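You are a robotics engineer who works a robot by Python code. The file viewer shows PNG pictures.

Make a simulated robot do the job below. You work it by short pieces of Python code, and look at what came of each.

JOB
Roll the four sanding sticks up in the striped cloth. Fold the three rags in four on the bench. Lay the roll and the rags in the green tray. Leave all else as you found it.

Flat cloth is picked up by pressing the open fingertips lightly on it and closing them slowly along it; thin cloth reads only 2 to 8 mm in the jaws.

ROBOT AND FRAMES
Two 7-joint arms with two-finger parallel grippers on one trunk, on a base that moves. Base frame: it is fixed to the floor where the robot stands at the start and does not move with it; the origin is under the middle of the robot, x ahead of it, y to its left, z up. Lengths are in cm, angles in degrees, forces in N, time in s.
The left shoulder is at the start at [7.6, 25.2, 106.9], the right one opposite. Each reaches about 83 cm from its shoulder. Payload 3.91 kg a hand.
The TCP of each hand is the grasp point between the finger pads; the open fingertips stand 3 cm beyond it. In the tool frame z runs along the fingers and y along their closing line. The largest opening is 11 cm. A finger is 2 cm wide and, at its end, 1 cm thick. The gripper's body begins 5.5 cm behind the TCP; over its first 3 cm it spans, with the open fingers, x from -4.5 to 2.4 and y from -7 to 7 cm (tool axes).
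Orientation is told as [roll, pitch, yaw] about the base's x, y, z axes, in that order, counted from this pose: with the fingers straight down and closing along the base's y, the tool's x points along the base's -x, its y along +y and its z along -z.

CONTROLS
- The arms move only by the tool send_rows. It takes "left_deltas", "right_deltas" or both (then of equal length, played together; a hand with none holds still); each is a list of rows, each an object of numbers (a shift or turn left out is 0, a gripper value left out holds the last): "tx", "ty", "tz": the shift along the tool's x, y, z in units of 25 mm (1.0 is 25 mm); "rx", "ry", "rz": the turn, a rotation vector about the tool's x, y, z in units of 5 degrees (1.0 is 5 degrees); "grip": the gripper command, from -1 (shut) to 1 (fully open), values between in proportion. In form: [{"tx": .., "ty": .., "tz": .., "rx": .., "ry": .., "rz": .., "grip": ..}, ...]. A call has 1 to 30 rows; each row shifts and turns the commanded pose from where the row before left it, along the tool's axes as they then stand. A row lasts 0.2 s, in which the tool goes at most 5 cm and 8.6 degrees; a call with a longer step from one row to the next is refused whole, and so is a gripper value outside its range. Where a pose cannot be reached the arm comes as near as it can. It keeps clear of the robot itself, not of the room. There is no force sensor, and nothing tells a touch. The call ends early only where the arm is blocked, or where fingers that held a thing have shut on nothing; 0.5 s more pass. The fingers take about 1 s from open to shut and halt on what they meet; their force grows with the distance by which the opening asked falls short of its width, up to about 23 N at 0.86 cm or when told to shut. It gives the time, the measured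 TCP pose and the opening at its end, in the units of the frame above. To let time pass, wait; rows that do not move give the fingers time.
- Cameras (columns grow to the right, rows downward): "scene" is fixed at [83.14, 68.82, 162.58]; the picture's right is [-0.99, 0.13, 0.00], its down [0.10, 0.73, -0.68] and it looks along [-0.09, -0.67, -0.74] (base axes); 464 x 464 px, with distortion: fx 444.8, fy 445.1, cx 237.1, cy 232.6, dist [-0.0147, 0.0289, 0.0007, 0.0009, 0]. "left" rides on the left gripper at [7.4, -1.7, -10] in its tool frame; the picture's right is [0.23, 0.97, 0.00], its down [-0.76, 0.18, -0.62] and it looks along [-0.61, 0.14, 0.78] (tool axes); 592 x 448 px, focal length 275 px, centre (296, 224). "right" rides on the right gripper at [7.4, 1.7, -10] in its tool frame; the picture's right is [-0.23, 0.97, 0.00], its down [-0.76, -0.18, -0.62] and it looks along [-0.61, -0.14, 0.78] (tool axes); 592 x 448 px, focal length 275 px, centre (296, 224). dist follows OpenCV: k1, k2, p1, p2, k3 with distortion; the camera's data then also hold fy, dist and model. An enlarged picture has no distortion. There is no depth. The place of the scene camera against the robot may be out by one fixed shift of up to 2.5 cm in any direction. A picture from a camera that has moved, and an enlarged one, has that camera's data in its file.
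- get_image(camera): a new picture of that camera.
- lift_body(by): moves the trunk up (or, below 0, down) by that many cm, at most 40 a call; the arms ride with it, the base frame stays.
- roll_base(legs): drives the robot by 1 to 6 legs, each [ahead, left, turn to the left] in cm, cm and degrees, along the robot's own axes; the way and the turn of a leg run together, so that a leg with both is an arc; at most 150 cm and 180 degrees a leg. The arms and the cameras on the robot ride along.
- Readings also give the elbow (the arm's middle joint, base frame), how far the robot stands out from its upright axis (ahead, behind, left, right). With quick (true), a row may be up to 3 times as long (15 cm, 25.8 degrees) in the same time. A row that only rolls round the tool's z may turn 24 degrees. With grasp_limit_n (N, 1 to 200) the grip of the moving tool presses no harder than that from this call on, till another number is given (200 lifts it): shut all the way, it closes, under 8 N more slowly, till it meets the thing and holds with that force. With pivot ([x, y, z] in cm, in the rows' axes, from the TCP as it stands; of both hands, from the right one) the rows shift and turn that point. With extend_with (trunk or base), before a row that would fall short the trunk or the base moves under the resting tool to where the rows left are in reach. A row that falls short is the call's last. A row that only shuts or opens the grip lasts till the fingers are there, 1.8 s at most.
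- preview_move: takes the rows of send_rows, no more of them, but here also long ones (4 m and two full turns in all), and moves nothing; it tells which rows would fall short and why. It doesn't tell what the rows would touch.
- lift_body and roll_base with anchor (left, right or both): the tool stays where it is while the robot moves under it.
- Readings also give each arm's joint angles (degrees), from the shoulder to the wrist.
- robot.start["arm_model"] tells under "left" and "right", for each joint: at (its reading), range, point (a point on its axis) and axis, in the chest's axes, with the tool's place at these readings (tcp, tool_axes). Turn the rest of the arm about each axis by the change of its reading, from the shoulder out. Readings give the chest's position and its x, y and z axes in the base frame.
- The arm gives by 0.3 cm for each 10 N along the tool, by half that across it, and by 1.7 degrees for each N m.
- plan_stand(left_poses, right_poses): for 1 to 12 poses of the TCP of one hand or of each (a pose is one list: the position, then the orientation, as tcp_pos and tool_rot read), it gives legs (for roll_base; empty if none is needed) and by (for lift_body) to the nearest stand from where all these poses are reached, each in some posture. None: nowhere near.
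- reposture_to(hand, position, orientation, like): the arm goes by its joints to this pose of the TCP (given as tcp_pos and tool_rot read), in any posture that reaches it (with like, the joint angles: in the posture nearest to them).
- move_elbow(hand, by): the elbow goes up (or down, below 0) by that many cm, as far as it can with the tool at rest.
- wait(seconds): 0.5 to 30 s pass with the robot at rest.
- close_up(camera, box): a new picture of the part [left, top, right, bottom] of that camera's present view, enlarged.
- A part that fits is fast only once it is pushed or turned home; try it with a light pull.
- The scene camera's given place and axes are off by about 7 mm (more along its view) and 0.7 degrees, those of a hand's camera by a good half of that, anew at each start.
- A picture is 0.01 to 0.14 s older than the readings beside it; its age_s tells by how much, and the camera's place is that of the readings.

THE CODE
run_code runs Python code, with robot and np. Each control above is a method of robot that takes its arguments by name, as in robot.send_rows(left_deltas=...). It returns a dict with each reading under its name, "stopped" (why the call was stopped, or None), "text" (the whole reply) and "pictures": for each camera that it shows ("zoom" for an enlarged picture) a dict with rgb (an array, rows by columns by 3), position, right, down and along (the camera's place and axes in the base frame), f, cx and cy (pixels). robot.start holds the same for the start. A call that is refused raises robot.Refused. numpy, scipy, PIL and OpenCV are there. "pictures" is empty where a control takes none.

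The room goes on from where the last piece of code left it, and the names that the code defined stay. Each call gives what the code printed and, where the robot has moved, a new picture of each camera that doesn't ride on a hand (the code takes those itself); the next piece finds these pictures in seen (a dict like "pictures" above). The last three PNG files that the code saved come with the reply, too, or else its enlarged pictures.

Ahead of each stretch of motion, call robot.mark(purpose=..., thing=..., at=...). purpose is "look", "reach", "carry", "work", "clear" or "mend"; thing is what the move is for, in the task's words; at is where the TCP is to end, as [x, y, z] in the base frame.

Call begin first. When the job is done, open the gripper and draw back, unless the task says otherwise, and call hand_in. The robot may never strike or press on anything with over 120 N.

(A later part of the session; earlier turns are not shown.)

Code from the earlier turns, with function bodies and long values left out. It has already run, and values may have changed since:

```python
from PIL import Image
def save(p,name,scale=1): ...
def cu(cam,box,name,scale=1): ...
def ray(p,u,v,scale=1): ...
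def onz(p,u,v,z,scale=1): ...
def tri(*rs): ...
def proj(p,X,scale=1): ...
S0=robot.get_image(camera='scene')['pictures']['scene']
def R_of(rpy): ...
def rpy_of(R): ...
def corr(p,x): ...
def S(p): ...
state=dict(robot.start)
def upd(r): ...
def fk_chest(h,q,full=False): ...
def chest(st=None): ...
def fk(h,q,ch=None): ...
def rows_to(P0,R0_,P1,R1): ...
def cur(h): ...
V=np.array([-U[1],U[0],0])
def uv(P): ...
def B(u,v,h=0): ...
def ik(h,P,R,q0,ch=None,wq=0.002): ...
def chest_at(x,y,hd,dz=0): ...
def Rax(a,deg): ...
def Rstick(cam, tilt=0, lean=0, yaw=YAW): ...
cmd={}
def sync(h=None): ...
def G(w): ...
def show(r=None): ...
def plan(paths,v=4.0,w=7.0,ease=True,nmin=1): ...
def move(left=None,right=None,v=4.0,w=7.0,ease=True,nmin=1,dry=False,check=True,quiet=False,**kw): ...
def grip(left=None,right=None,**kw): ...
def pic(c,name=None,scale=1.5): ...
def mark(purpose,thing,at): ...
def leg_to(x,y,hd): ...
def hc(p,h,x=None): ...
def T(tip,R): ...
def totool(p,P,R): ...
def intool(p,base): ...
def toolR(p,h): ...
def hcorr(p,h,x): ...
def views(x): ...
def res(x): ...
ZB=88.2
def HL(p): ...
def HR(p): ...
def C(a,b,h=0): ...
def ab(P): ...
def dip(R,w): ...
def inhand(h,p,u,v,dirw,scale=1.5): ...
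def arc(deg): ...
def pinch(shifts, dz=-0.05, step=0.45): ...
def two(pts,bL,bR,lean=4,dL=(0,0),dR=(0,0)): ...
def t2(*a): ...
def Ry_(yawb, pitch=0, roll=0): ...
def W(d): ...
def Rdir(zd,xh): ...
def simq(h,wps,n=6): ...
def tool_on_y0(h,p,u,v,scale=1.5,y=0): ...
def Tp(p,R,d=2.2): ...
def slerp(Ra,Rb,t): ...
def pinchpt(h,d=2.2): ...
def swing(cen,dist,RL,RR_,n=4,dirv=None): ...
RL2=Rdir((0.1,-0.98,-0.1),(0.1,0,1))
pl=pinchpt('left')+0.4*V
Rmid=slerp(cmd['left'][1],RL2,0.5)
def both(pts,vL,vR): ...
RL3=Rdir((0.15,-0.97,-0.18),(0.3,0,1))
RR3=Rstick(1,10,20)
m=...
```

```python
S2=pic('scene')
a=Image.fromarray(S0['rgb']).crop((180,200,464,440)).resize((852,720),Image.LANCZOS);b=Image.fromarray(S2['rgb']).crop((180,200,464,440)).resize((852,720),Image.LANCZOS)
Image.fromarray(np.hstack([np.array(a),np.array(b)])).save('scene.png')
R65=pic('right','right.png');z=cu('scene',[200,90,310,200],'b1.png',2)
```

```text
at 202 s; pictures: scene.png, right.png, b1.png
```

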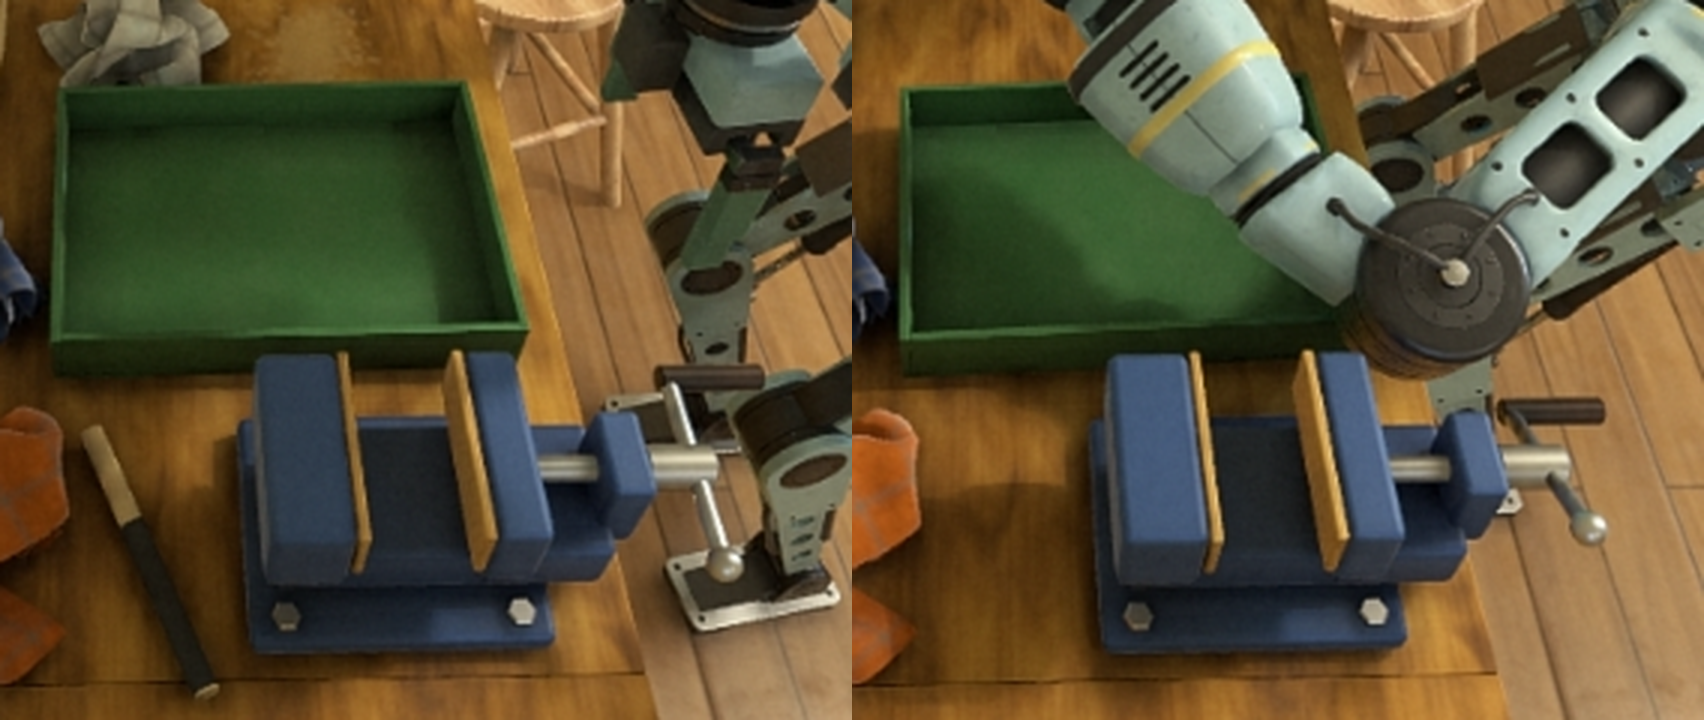

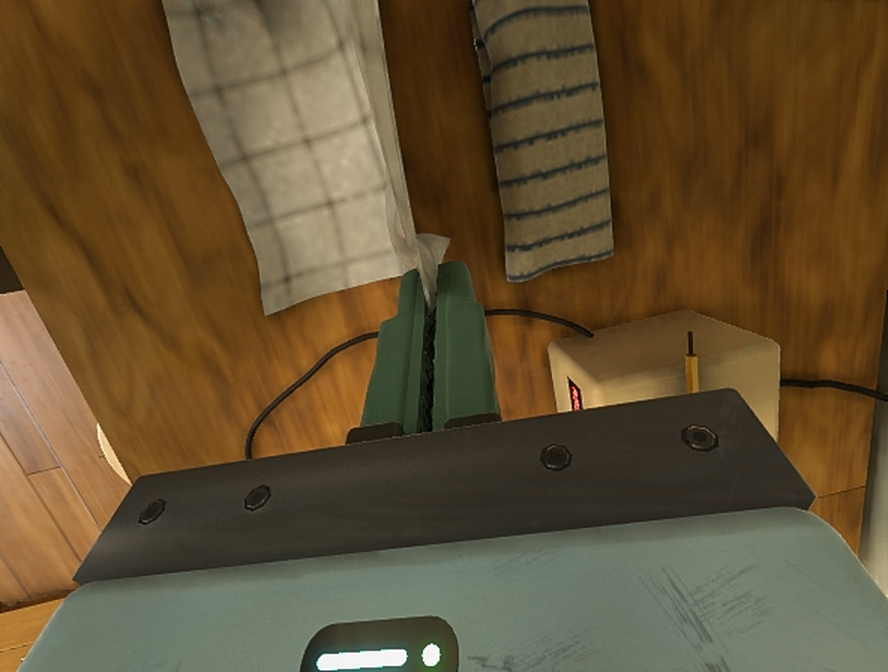

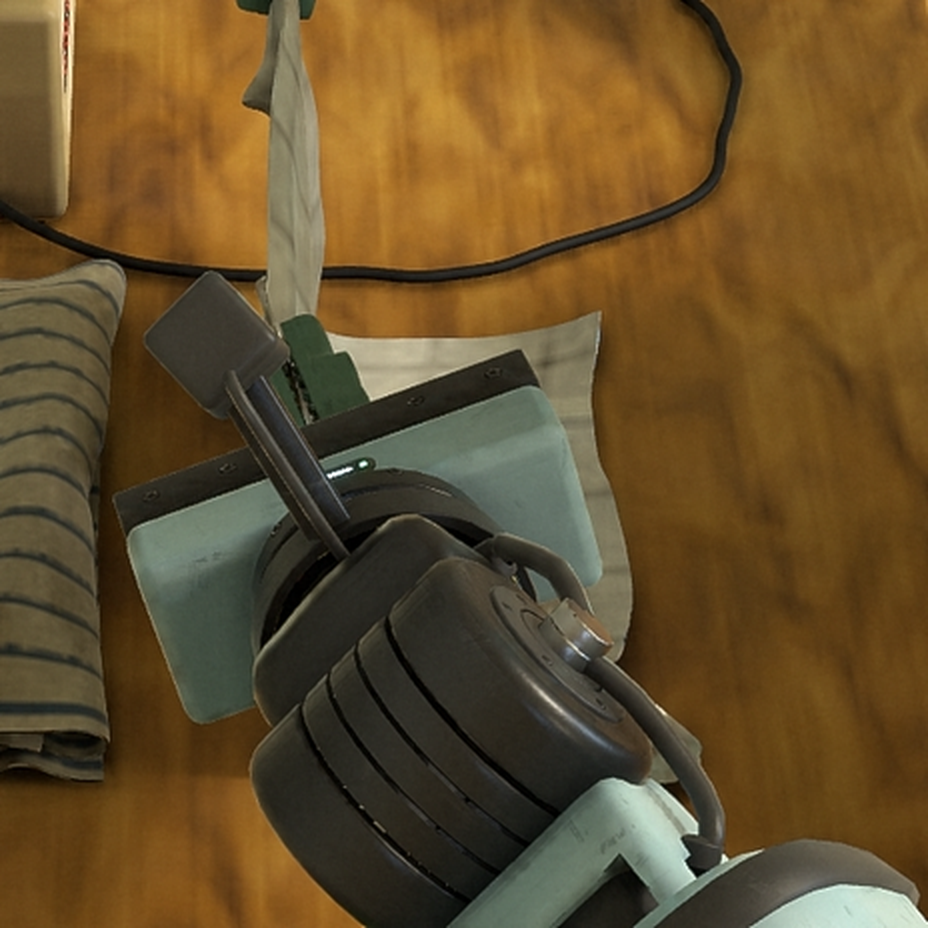

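```python
mark('mend','left elbow clear of the tray',cur('left')[0])
r=upd(robot.move_elbow(hand='left',by=16));print(r['stopped']);sync();show()
def elbow_track(h,pp,rr):
    q=np.array(state[h+'_joint angles']);out=[]
    for p,r_ in list(zip(pp,rr))[1::2]+[(pp[-1],rr[-1])]:
        q,e=ik(h,p,r_,q);out.append(fk(h,q)[2][3])
    return np.array(out),q
_move=move
def move(left=None,right=None,v=4.0,w=7.0,ease=True,nmin=1,zmin=105,**kw):
    paths={h:p for h,p in(('left',left),('right',right)) if p}
    out,poses,N=plan(paths,v,w,ease,nmin)
    if N>4:
        for h in paths:
            E,q=elbow_track(h,poses[h][0],poses[h][1])
            if kw.get('dry'): print(h,'elbow min z',E[:,2].min().round(1),'end',E[-1].round(),'q',q.round())
            elif E[:,2].min()<zmin: print(h,'ELBOW LOW',E.round().tolist());raise RuntimeError('elbow')
    r=_move(left,right,v,w,ease,nmin,**kw)
    if not kw.get('dry'): print('elbows',np.round(state['left_elbow']),np.round(state['right_elbow']))
    return r
```

```text
None
left uvh [ 25.29 -13.24  15.44] xyz [70.6, -16.06, 103.64] rot [57.2, 72.2, 151.0] w 0.26 q [138, 44, -113, 101, 14, 27, -85] elb [ 52.  27. 113.]
right uvh [ 25.03 -37.95  16.13] xyz [67.5, -40.58, 104.33] rot [10.7, 19.9, -92.7] w 0.18 q [135, 48, -84, 97, -74, 83, -39] elb [ 41. -66. 113.]
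t 204.6 base [14.81, -14.98, -6.1] chest [20.57, -15.62, 108.2] stopped None
at 205 s; pictures: scene
```

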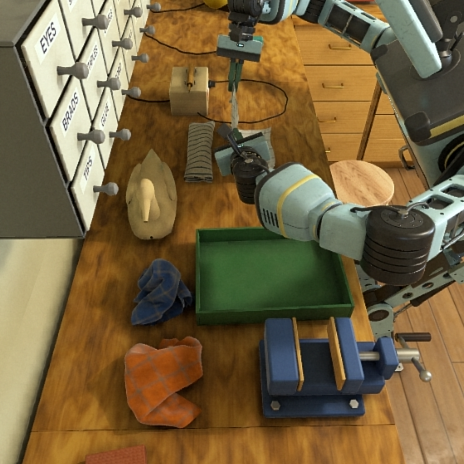

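```python
mark('work','grey rag',Tp(B(29.5,-37.4,12.3),RR3))
RL4=Rdir((0.1,-0.93,-0.35),(0.05,0,1))
move(**both([(29.5,12.5,RL4,RR3)],-15.2,-37.4),v=1.5,w=4)
R65=pic('right','right.png');L65=pic('left','left.png');z=cu('scene',[200,100,310,210],'b1.png',2)
```

```text
left 7 rows; err [-0.2  -0.09  0.05] 0.67 uvh [ 29.09 -13.26  13.32] w 0.26
right 7 rows; err [ 0.03  0.08 -0.03] 0.4 uvh [ 29.16 -38.07  14.51] w 0.18
elbows [ 54.  23. 116.] [ 43. -64. 113.]
at 207 s; pictures: scene, right.png, left.png, b1.png
```

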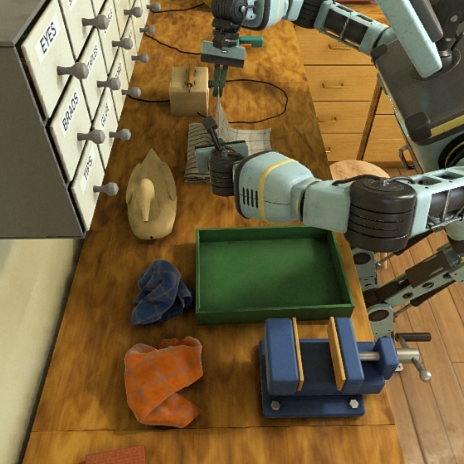

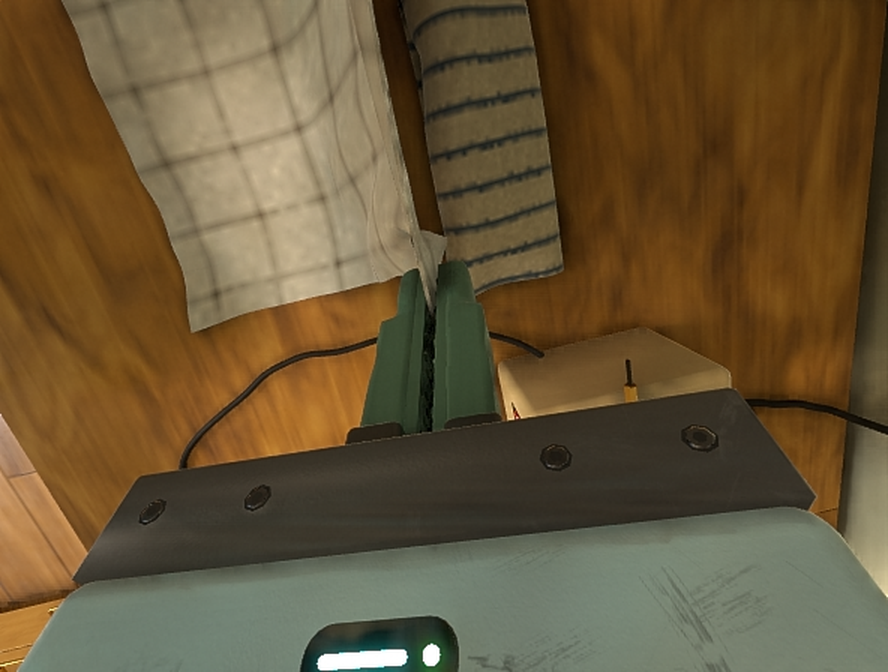

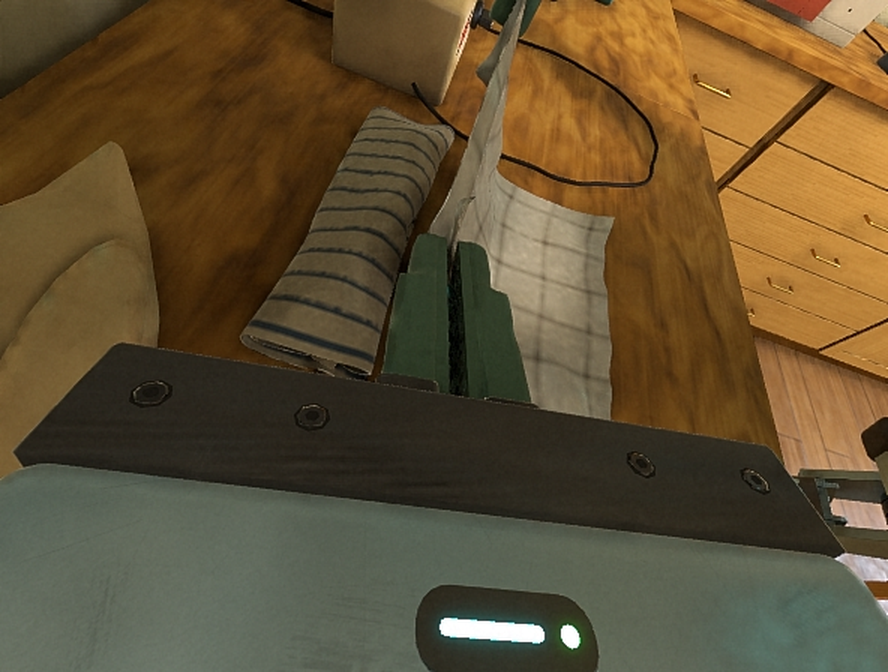

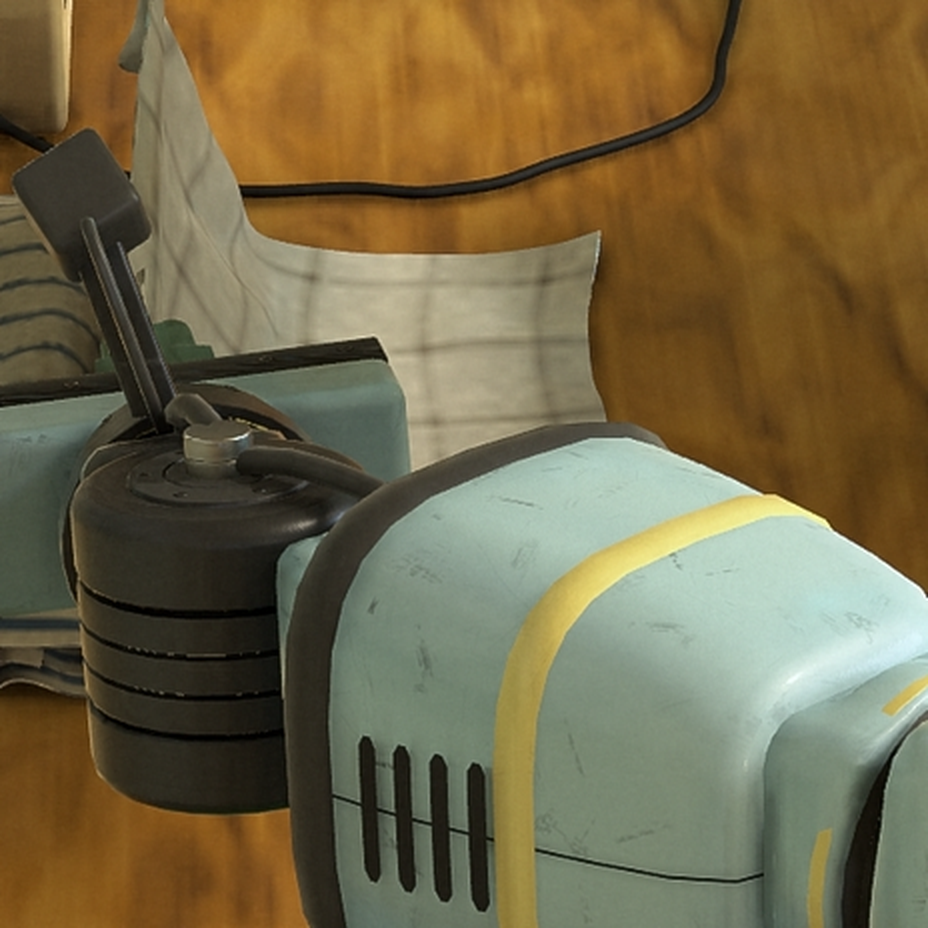

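```python
print([uv(onz(HR(R65),u,v,ZB+h,1.5)) for u,v,h in[(191,332,.8),(185,280,.2),(140,180,.2),(62,0,.2),(300,300,.2)]],t2(ray(HR(R65),191,332,1.5),ray(S(z),600,231,2)))
RL5=Rdir((0.0,-0.85,-0.5),(-0.7,-0.3,0.6));RL6=Rdir((0.05,-0.68,-0.73),(-1,0,0.1));RL7=Rdir((0.1,-0.6,-0.8),(-1,0,0))
RR5=Rstick(1,22,22);RR6=Rstick(1,30,24)
m=both([(25.5,11.8,RL5,RR5),(21,8,RL6,RR6),(18.5,4.5,RL7,RR6)],-15.3,-37.5)
move(**m,v=1.6,w=6,dry=True)
```

```text
[array([ 14.37, -38.38,   0.8 ]), array([ 14.94, -35.27,   0.2 ]), array([ 14.73, -29.33,   0.2 ]), array([ 14.57, -20.55,   0.2 ]), array([ 21.26, -38.04,   0.2 ])] (array([ 14.22, -38.42,   0.7 ]), [0.08, 0.08])
left elbow min z 115.9 end [ 52.  21. 123.] q [ 158.   29. -131.  113.  -45.   26. -129.]
right elbow min z 107.9 end [ 32. -72. 108.] q [ 123.   67.  -87.  132. -104.   59.  -26.]
PREVIEW 21 rows: every row is in reach
at 207 s; pictures: scene
```

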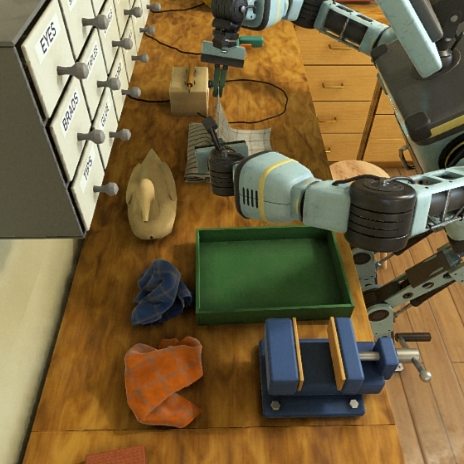

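```python
m=both([(25.5,11.8,RL5,RR5),(21,8,RL6,RR6),(18.0,4.5,RL7,RR6)],-14.9,-37.0)
mark('work','grey rag',Tp(B(16,-37,1.5),RR6))
move(**m,v=1.6,w=6)
R66=pic('right','right.png');L66=pic('left','left.png');z=cu('scene',[200,100,310,210],'b1.png',2)
```

```text
left 21 rows; err [-0.13 -0.04  0.11] 0.61 uvh [ 17.65 -13.64   6.36] w 0.26
right 21 rows; err [-0.09  0.01  0.03] 0.29 uvh [ 16.91 -37.9    6.27] w 0.18
elbows [ 52.  24. 120.] [ 32. -72. 108.]
at 212 s; pictures: scene, right.png, left.png, b1.png
```

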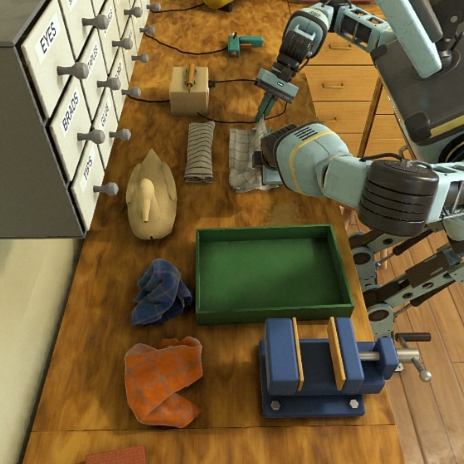

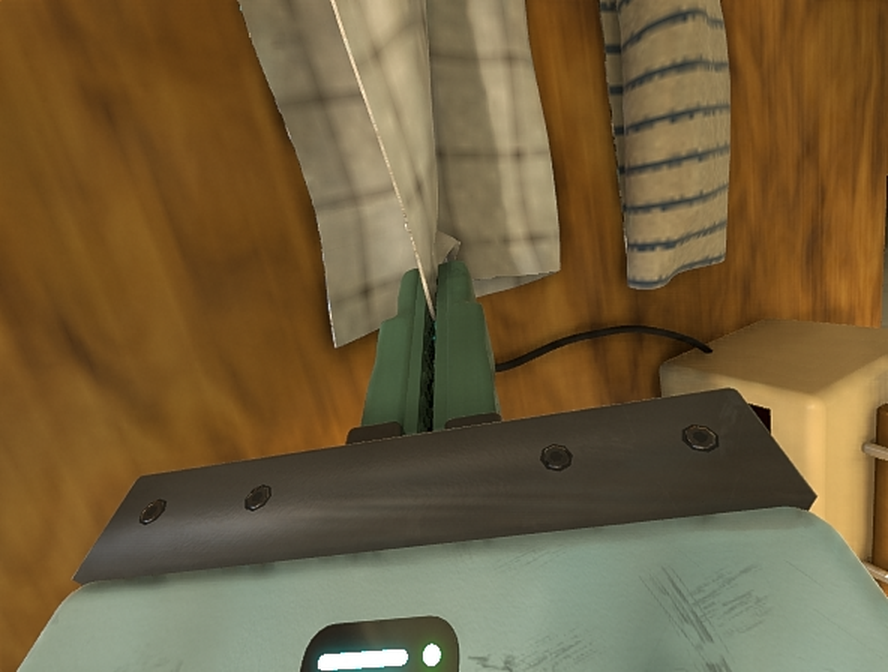

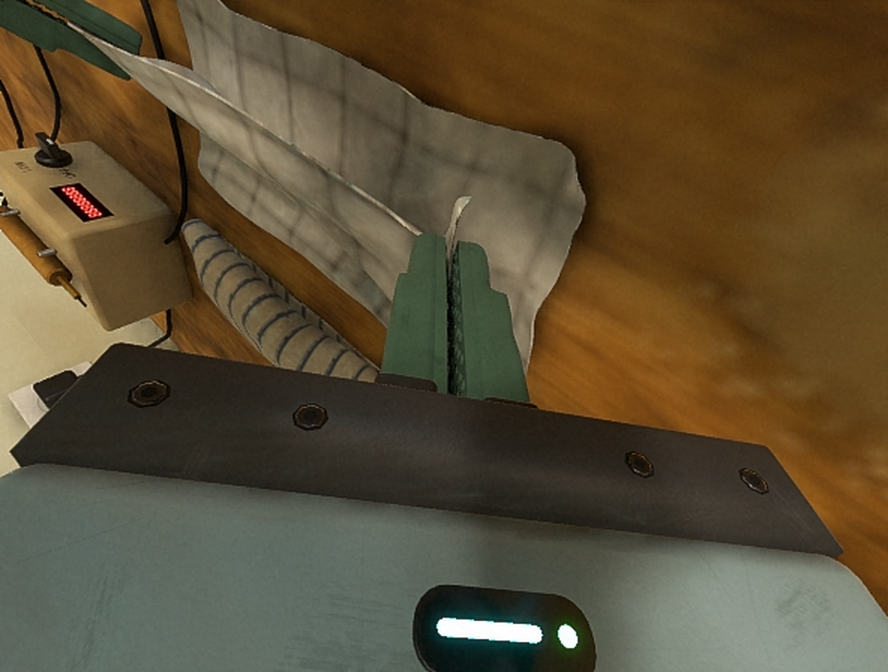

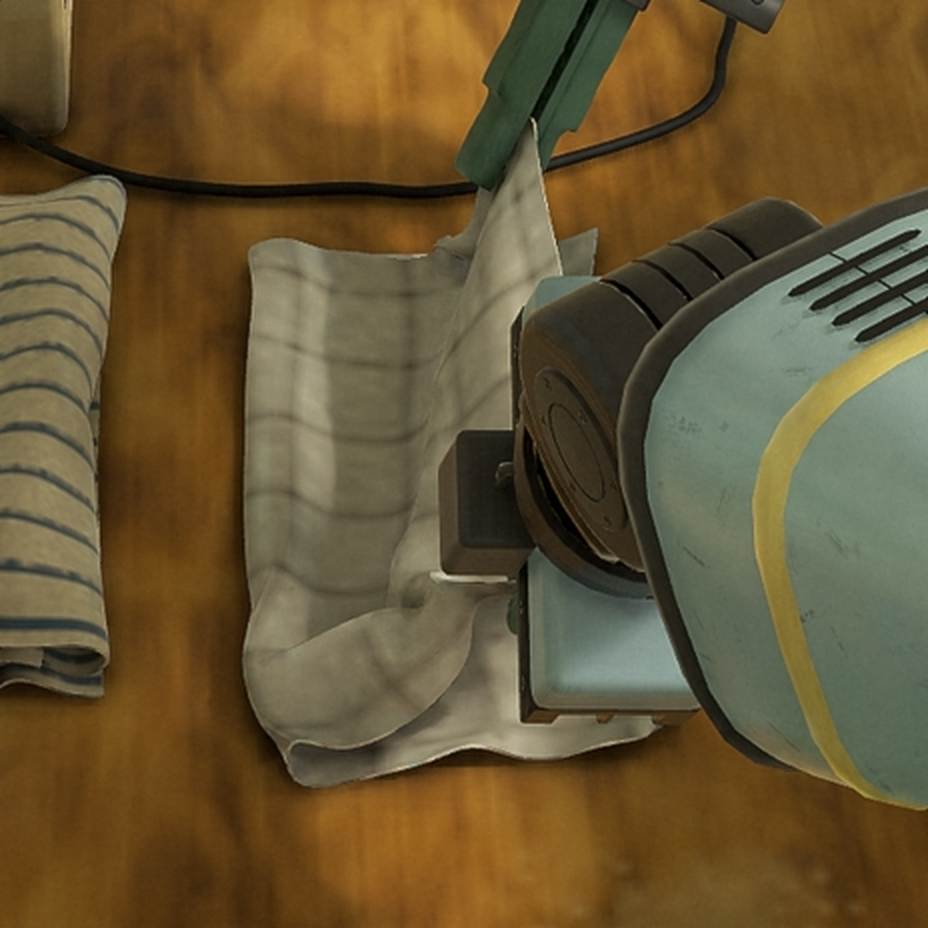

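```python
print([uv(onz(HL(L66),u,v,ZB+.4,1.5)) for u,v in[(565,143),(585,210),(535,320),(430,105),(300,38)]],uv(onz(S(z),246,420,ZB+.8,2)),uv(onz(S(z),300,785,ZB+.4,2)))
l=[(Tp(B(15.3,-14.3,1.7),RL7),RL7)];r=[(Tp(B(15.6,-36.7,1.5),RR6),RR6)]
move(left=l,right=r,v=1.0)
R67=pic('right','right.png');L67=pic('left','left.png');z=cu('scene',[200,100,310,210],'b1.png',2)
```

```text
[array([ 13.78, -14.36,   0.4 ]), array([ 15.41, -12.74,   0.4 ]), array([ 20.51, -12.5 ,   0.4 ]), array([ 14.67, -20.11,   0.4 ]), array([ 14.67, -27.97,   0.4 ])] [ 26.47 -27.93   0.8 ] [ 25.13 -10.95   0.4 ]
left 6 rows; err [-0.11 -0.1   0.16] 0.7 uvh [ 14.98 -13.09   3.61] w 0.26
right 6 rows; err [-0.02  0.07  0.3 ] 0.17 uvh [ 14.57 -37.52   3.54] w 0.18
elbows [ 52.  25. 118.] [ 32. -72. 107.]
at 213 s; pictures: scene, right.png, left.png, b1.png
```

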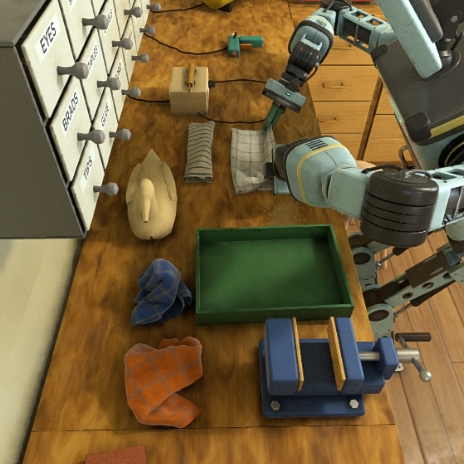

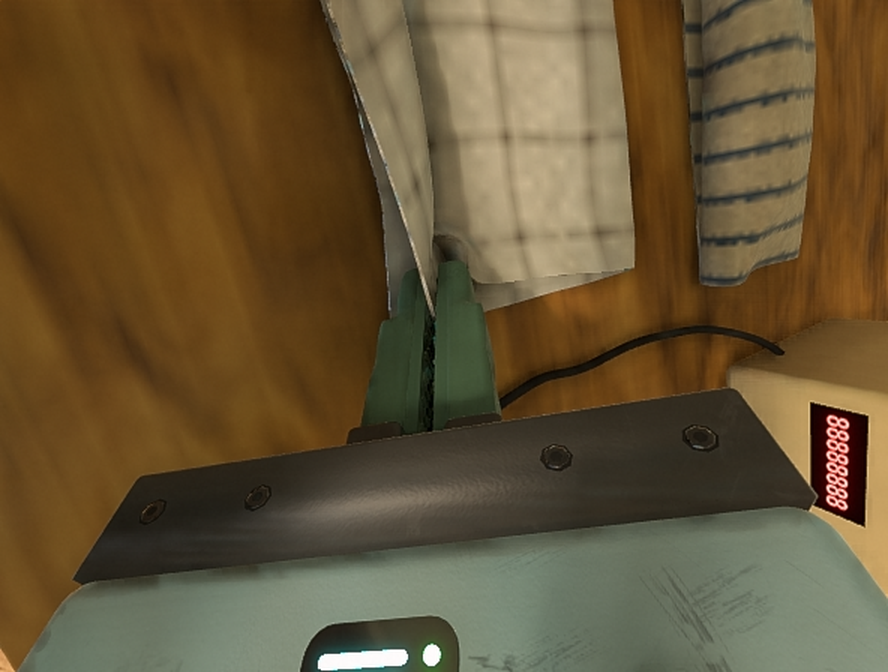

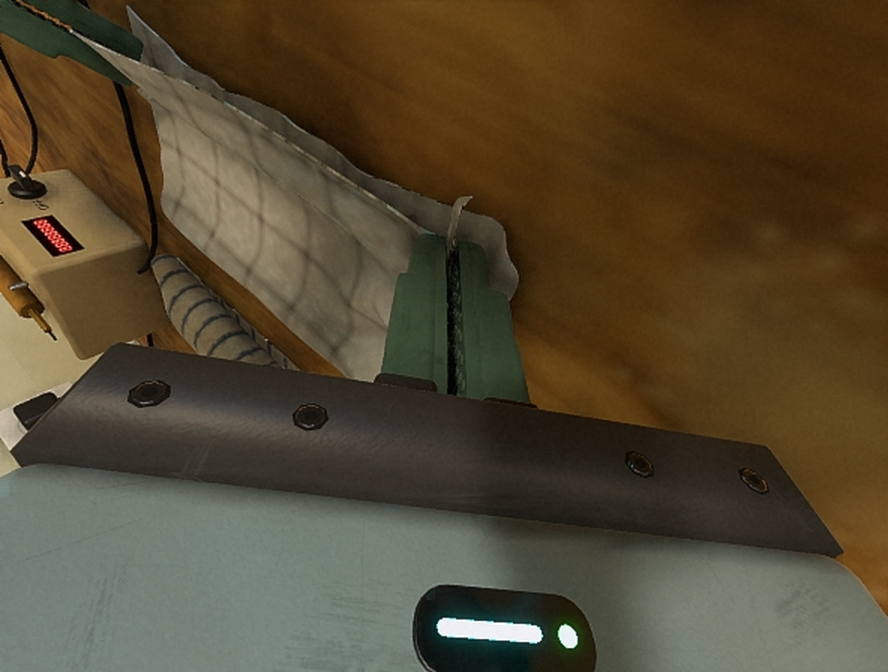

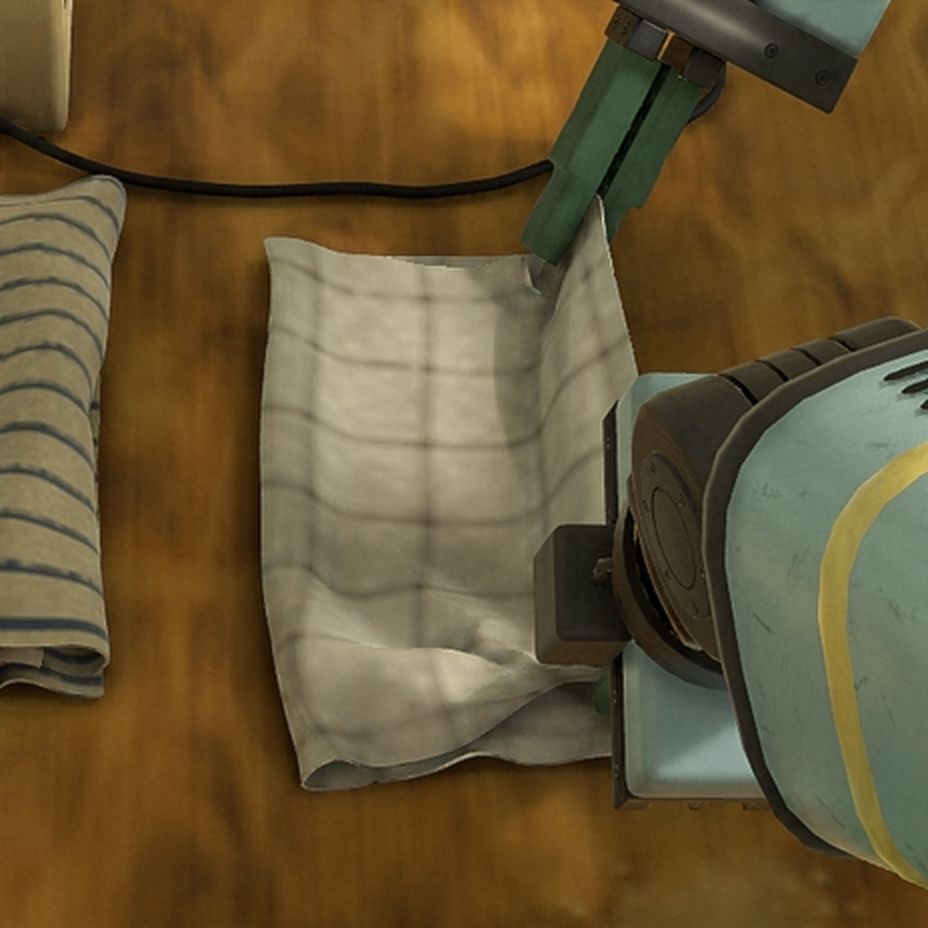

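```python
mark('clear','grey rag',T(B(19.5,-14,8),Ry_(0)))
Pl,Rl=cmd['left'];Pr,Rr=cmd['right']
move(left=[(Pl+[0,0,0.5],None,1.8)],right=[(Pr+[0,0,0.6],None,1.8)],nmin=2,ease=False)
Rk=Ry_(-25,0,10)
move(left=[(Pl-3.5*Rl[:,2]+[0,0,0.5],None),(T(B(17.5,-11.5,7),Ry_(0,0,-15)),Ry_(0,0,-15),3.5),(T(B(19.8,-14,8),Ry_(0)),Ry_(0),4.2)],
     right=[(Pr-1.5*Rr[:,2]+[0,0,1.8]-1.2*V,Rstick(1,25,24)),(T(B(12.5,-45,10),Ry_(-55,8,15)),Ry_(-55,8,15)),(T(B(11,-49,14),Rk),Rk)],v=2.5)
R68=pic('right','right.png');L68=pic('left','left.png');z=cu('scene',[200,100,310,210],'b1.png',2)
```

```text
left 2 rows; err [-0.08  0.14  0.05] 0.33 uvh [ 14.99 -12.85   4.  ] w 1.78
right 2 rows; err [-0.03 -0.13  0.12] 0.33 uvh [ 14.58 -37.72   3.96] w 1.78
elbows [ 52.  25. 118.] [ 31. -72. 107.]
left 13 rows; err [-0.01  0.09  0.1 ] 0.22 uvh [ 19.78 -13.91  11.1 ] w 4.18
right 13 rows; err [ 0.01 -0.14  0.11] 0.34 uvh [ 11.03 -49.66  17.06] w 1.81
elbows [ 54.  12. 123.] [ 30. -72. 112.]
at 217 s; pictures: scene, right.png, left.png, b1.png
```

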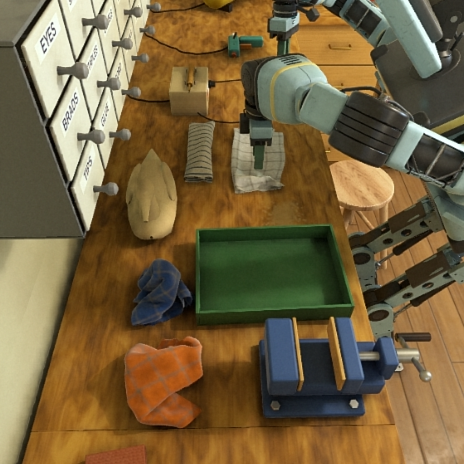

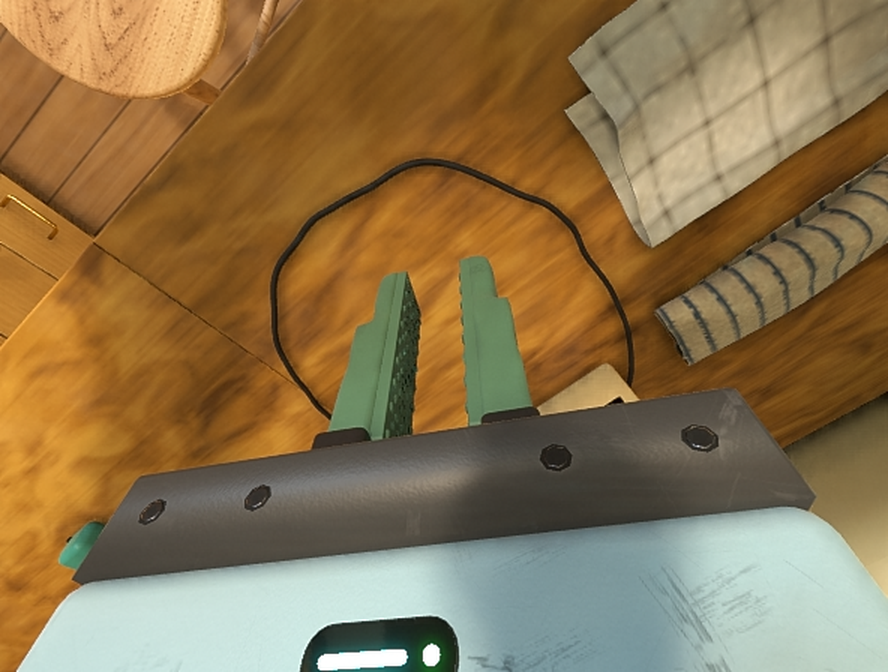

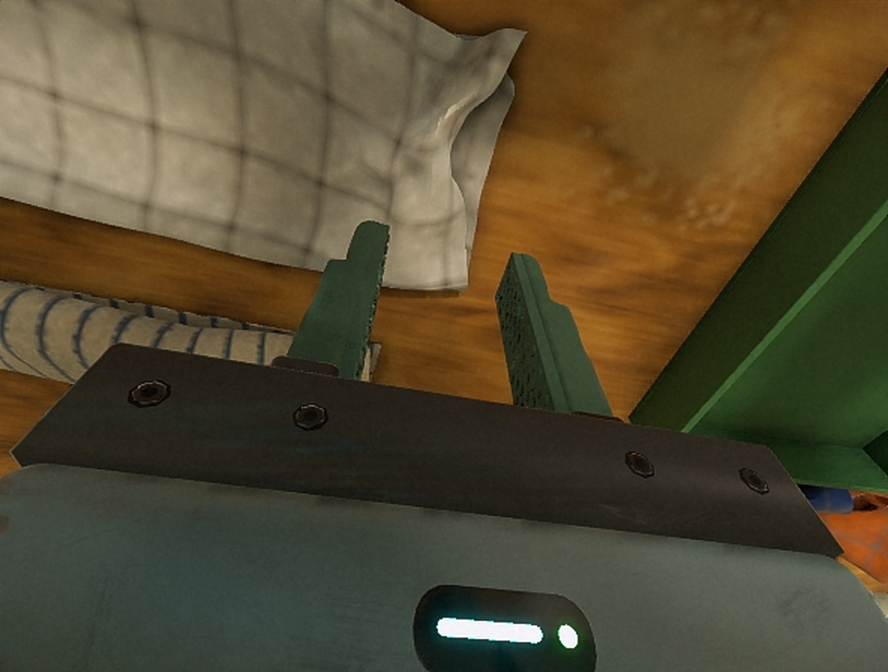

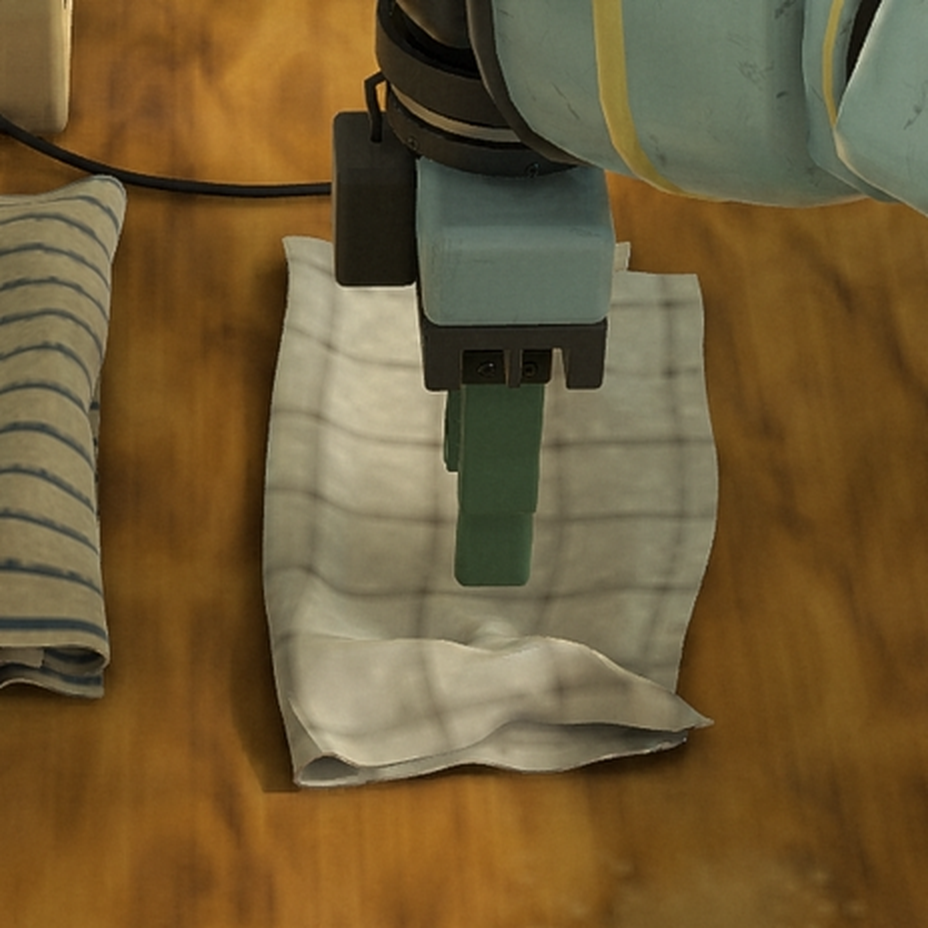

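```python
print([uv(onz(HL(L68),u,v,ZB+h,1.5)) for u,v,h in[(527,32,.5),(513,90,.4),(483,180,.3),(467,289,1),(462,195,.8),(400,170,1),(395,0,.4),(0,198,.8)]])
print([uv(onz(HR(R68),u,v,ZB+h,1.5)) for u,v,h in[(568,57,.4),(565,110,.6),(652,247,1),(617,130,.6)]])
```

```text
[array([ 12.88, -12.19,   0.5 ]), array([ 14.94, -12.05,   0.4 ]), array([ 18.95, -12.2 ,   0.3 ]), array([ 24.8 , -11.45,   1.  ]), array([ 19.74, -13.08,   0.8 ]), array([ 19.2 , -16.25,   1.  ]), array([ 13.12, -17.51,   0.4 ]), array([ 25.13, -35.26,   0.8 ])]
[array([ 10.8, -37.2,   0.4]), array([ 12.98, -38.74,   0.6 ]), array([ 24.8 , -38.11,   1.  ]), array([ 16.11, -36.64,   0.6 ])]
at 217 s; pictures: none, as the robot has not moved
```

```python
R0y=Ry_(0);pt=B(20.2,-13.85,0.12)
mark('reach','grey rag',T(pt,R0y))
Rlp=Ry_(35,0,-10)
move(left=[(T(B(17,-5,11),Ry_(15,0,-5)),Ry_(15,0,-5)),(T(B(12,8,14),Rlp),Rlp),(T(B(11,10,15),Rlp),Rlp)],right=[(T(B(14,-38,11),Ry_(-15,0,5)),Ry_(-15,0,5)),(T(B(19,-20,7),R0y),R0y,3.3),(T(pt+[0,0,3],R0y),R0y)],v=3.5)
R69=pic('right','right.png')
```

```text
left 14 rows; err [-0.15  0.07  0.06] 0.03 uvh [10.85 10.58 18.01] w 4.18
right 14 rows; err [-0.14 -0.09  0.07] 0.3 uvh [ 20.07 -13.96   6.19] w 3.29
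elbows [ 42.  36. 116.] [ 52. -44. 112.]
at 220 s; pictures: scene, right.png
```

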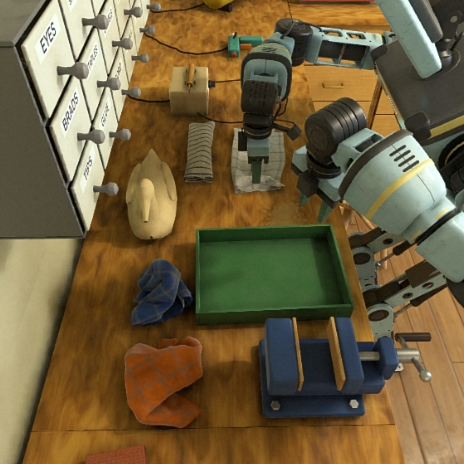

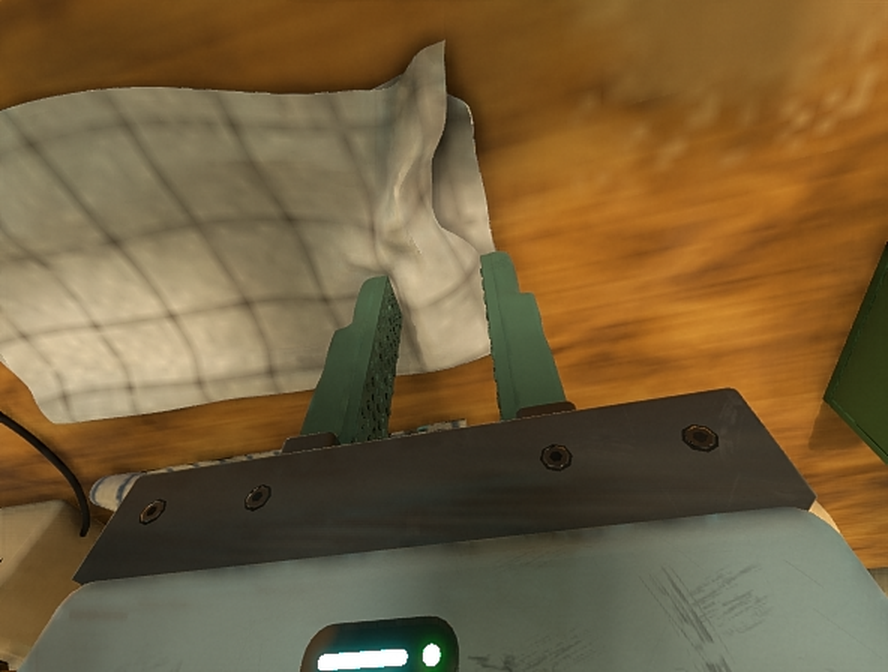

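```python
print([uv(onz(HR(R69),u,v,ZB+h,1.5)) for u,v,h in[(493,245,.3),(478,252,.5),(440,225,1)]])
move(right=[(T(pt+[0,0,0.1],R0y),R0y)],v=1.2)
pinch({'right':-0.5*V},dz=-0.08)
R70=pic('right','right.png');z=cu('scene',[200,110,310,220],'b1.png',2)
```

```text
[array([ 20.21, -11.74,   0.3 ]), array([ 20.28, -12.4 ,   0.5 ]), array([ 18.57, -13.61,   1.  ])]
right 5 rows; err [-0.15 -0.07  0.15] 0.25 uvh [ 20.05 -13.94   3.37] w 3.26
elbows [ 42.  36. 116.] [ 53. -44. 110.]
right err [-0.11  0.01  0.25] w 0.78 None
at 224 s; pictures: scene, right.png, b1.png
```

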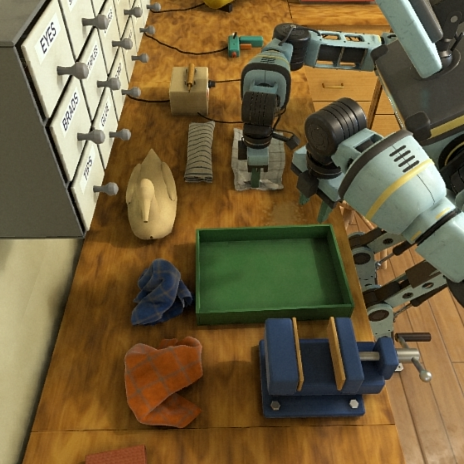

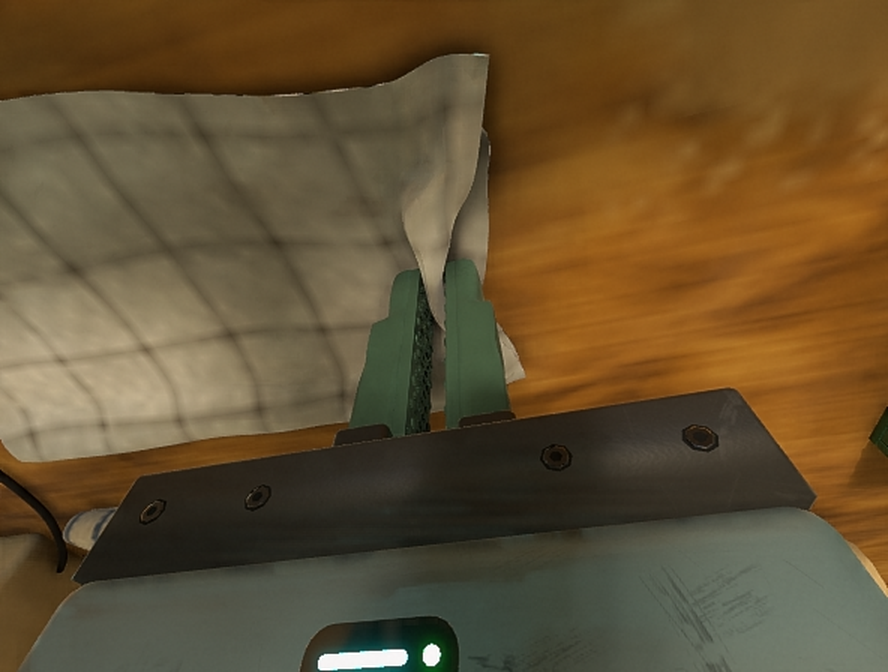

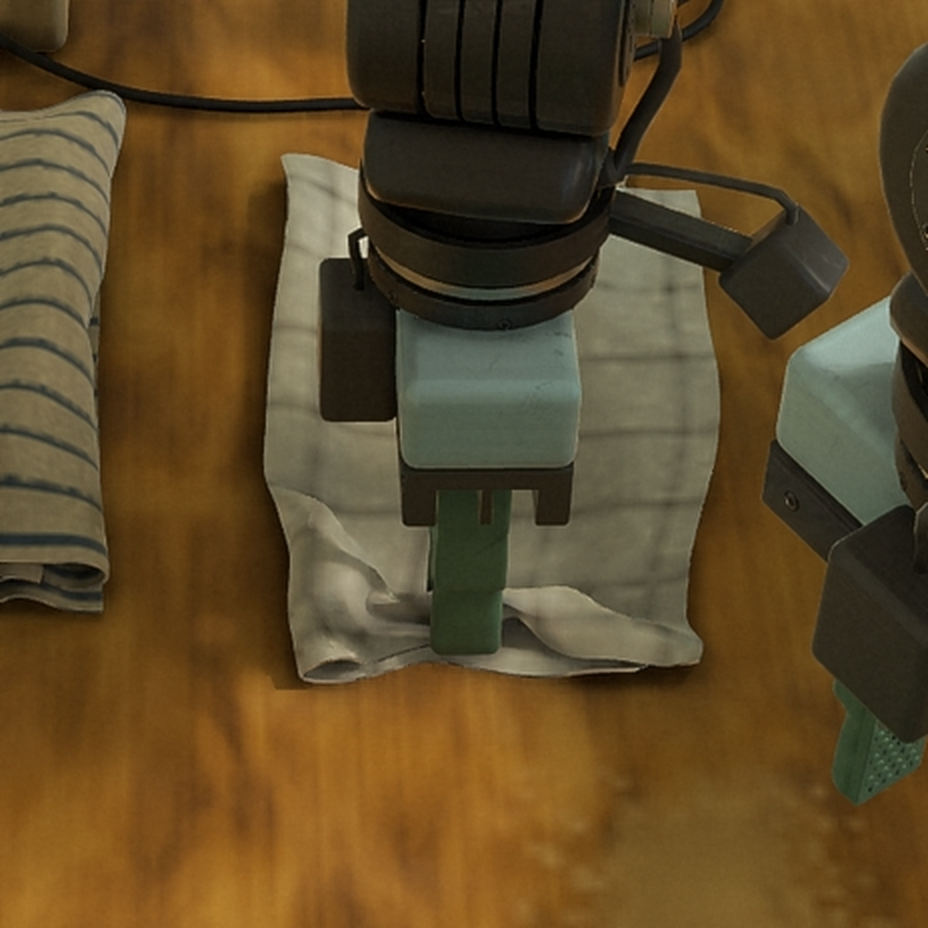

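```python
def arcR(pts,u_,h='right',yawb=0):
    return [(T(B(u_,v_,h_),Ry_(yawb,0,t)),Ry_(yawb,0,t)) for v_,h_,t in pts]
mark('work','grey rag',T(B(20.2,-34.5,1.8),Ry_(0,0,40)))
move(right=arcR([(-15.5,3,4),(-19,6.8,14),(-24,8.3,25)],20.2),v=1.6,w=5)
R71=pic('right','right.png');z=cu('scene',[200,100,310,210],'b1.png',2)
```

```text
right 11 rows; err [-0.09 -0.1   0.07] 0.2 uvh [ 20.12 -25.38  11.09] w 0.3
elbows [ 42.  36. 116.] [ 47. -60. 109.]
at 227 s; pictures: scene, right.png, b1.png
```

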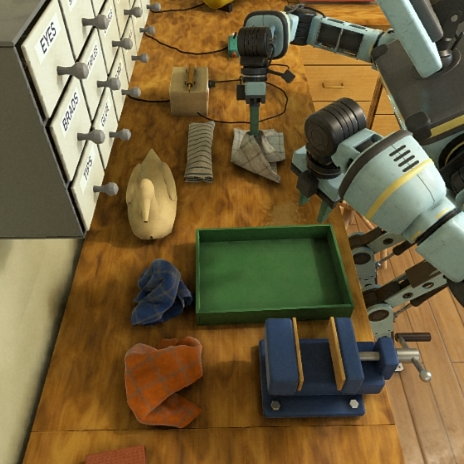

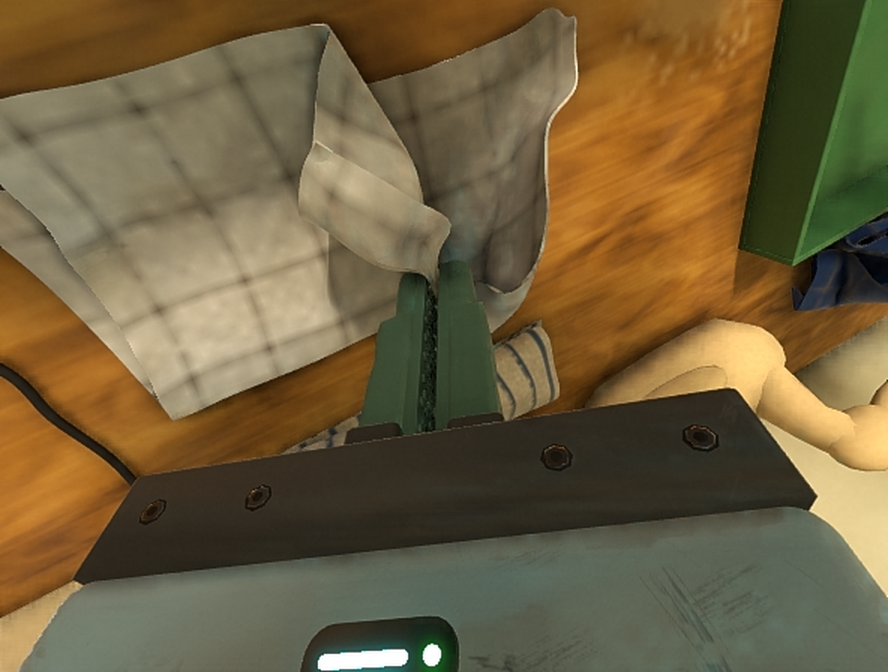

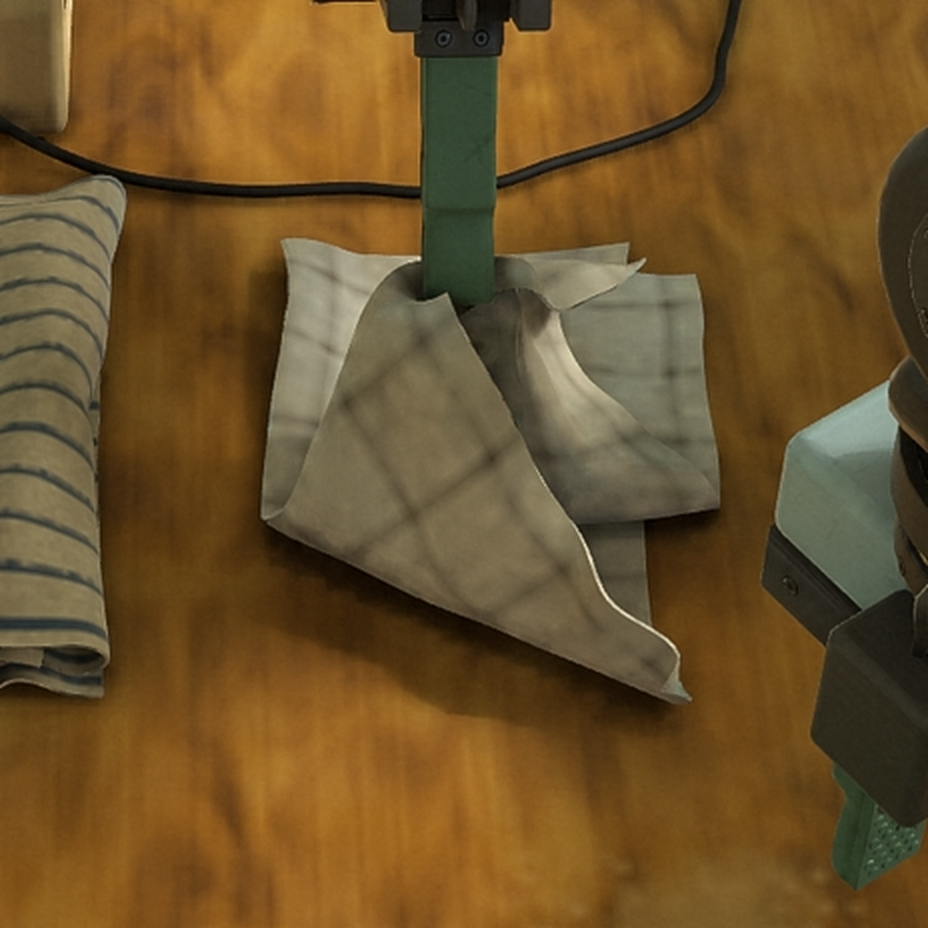

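```python
move(right=arcR([(-29,7,33),(-33,4,40),(-35.0,2.0,42)],19.8),v=1.4,w=5)
R72=pic('right','right.png');z=cu('scene',[200,100,310,210],'b1.png',2)
```

```text
right ELBOW LOW [[45.0, -62.0, 108.0], [43.0, -64.0, 107.0], [41.0, -66.0, 106.0], [39.0, -68.0, 104.0], [37.0, -69.0, 103.0], [36.0, -70.0, 103.0], [36.0, -70.0, 103.0]]
Traceback (most recent call last):
  File "code112", line 2, in <module>
    move(right=arcR([(-29,7,33),(-33,4,40),(-35.0,2.0,42)],19.8),v=1.4,w=5)
    ~~~~^^^^^^^^^^^^^^^^^^^^^^^^^^^^^^^^^^^^^^^^^^^^^^^^^^^^^^^^^^^^^^^^^^^
  File "code102", line 17, in move
    elif E[:,2].min()<zmin: print(h,'ELBOW LOW',E.round().tolist());raise RuntimeError('elbow')
                                                                    ^^^^^^^^^^^^^^^^^^^^^^^^^^^
RuntimeError: elbow
at 227 s; pictures: none, as the robot has not moved
```

```python
move(right=arcR([(-29,7,33),(-33,4,40),(-35.0,2.0,42)],19.8),v=1.4,w=5,zmin=100)
R72=pic('right','right.png');z=cu('scene',[200,100,310,210],'b1.png',2)
```

```text
right 12 rows; err [-0.07 -0.09  0.08] 0.45 uvh [ 19.75 -37.11   4.31] w 0.3
elbows [ 42.  36. 116.] [ 36. -70. 103.]
at 230 s; pictures: scene, right.png, b1.png
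```

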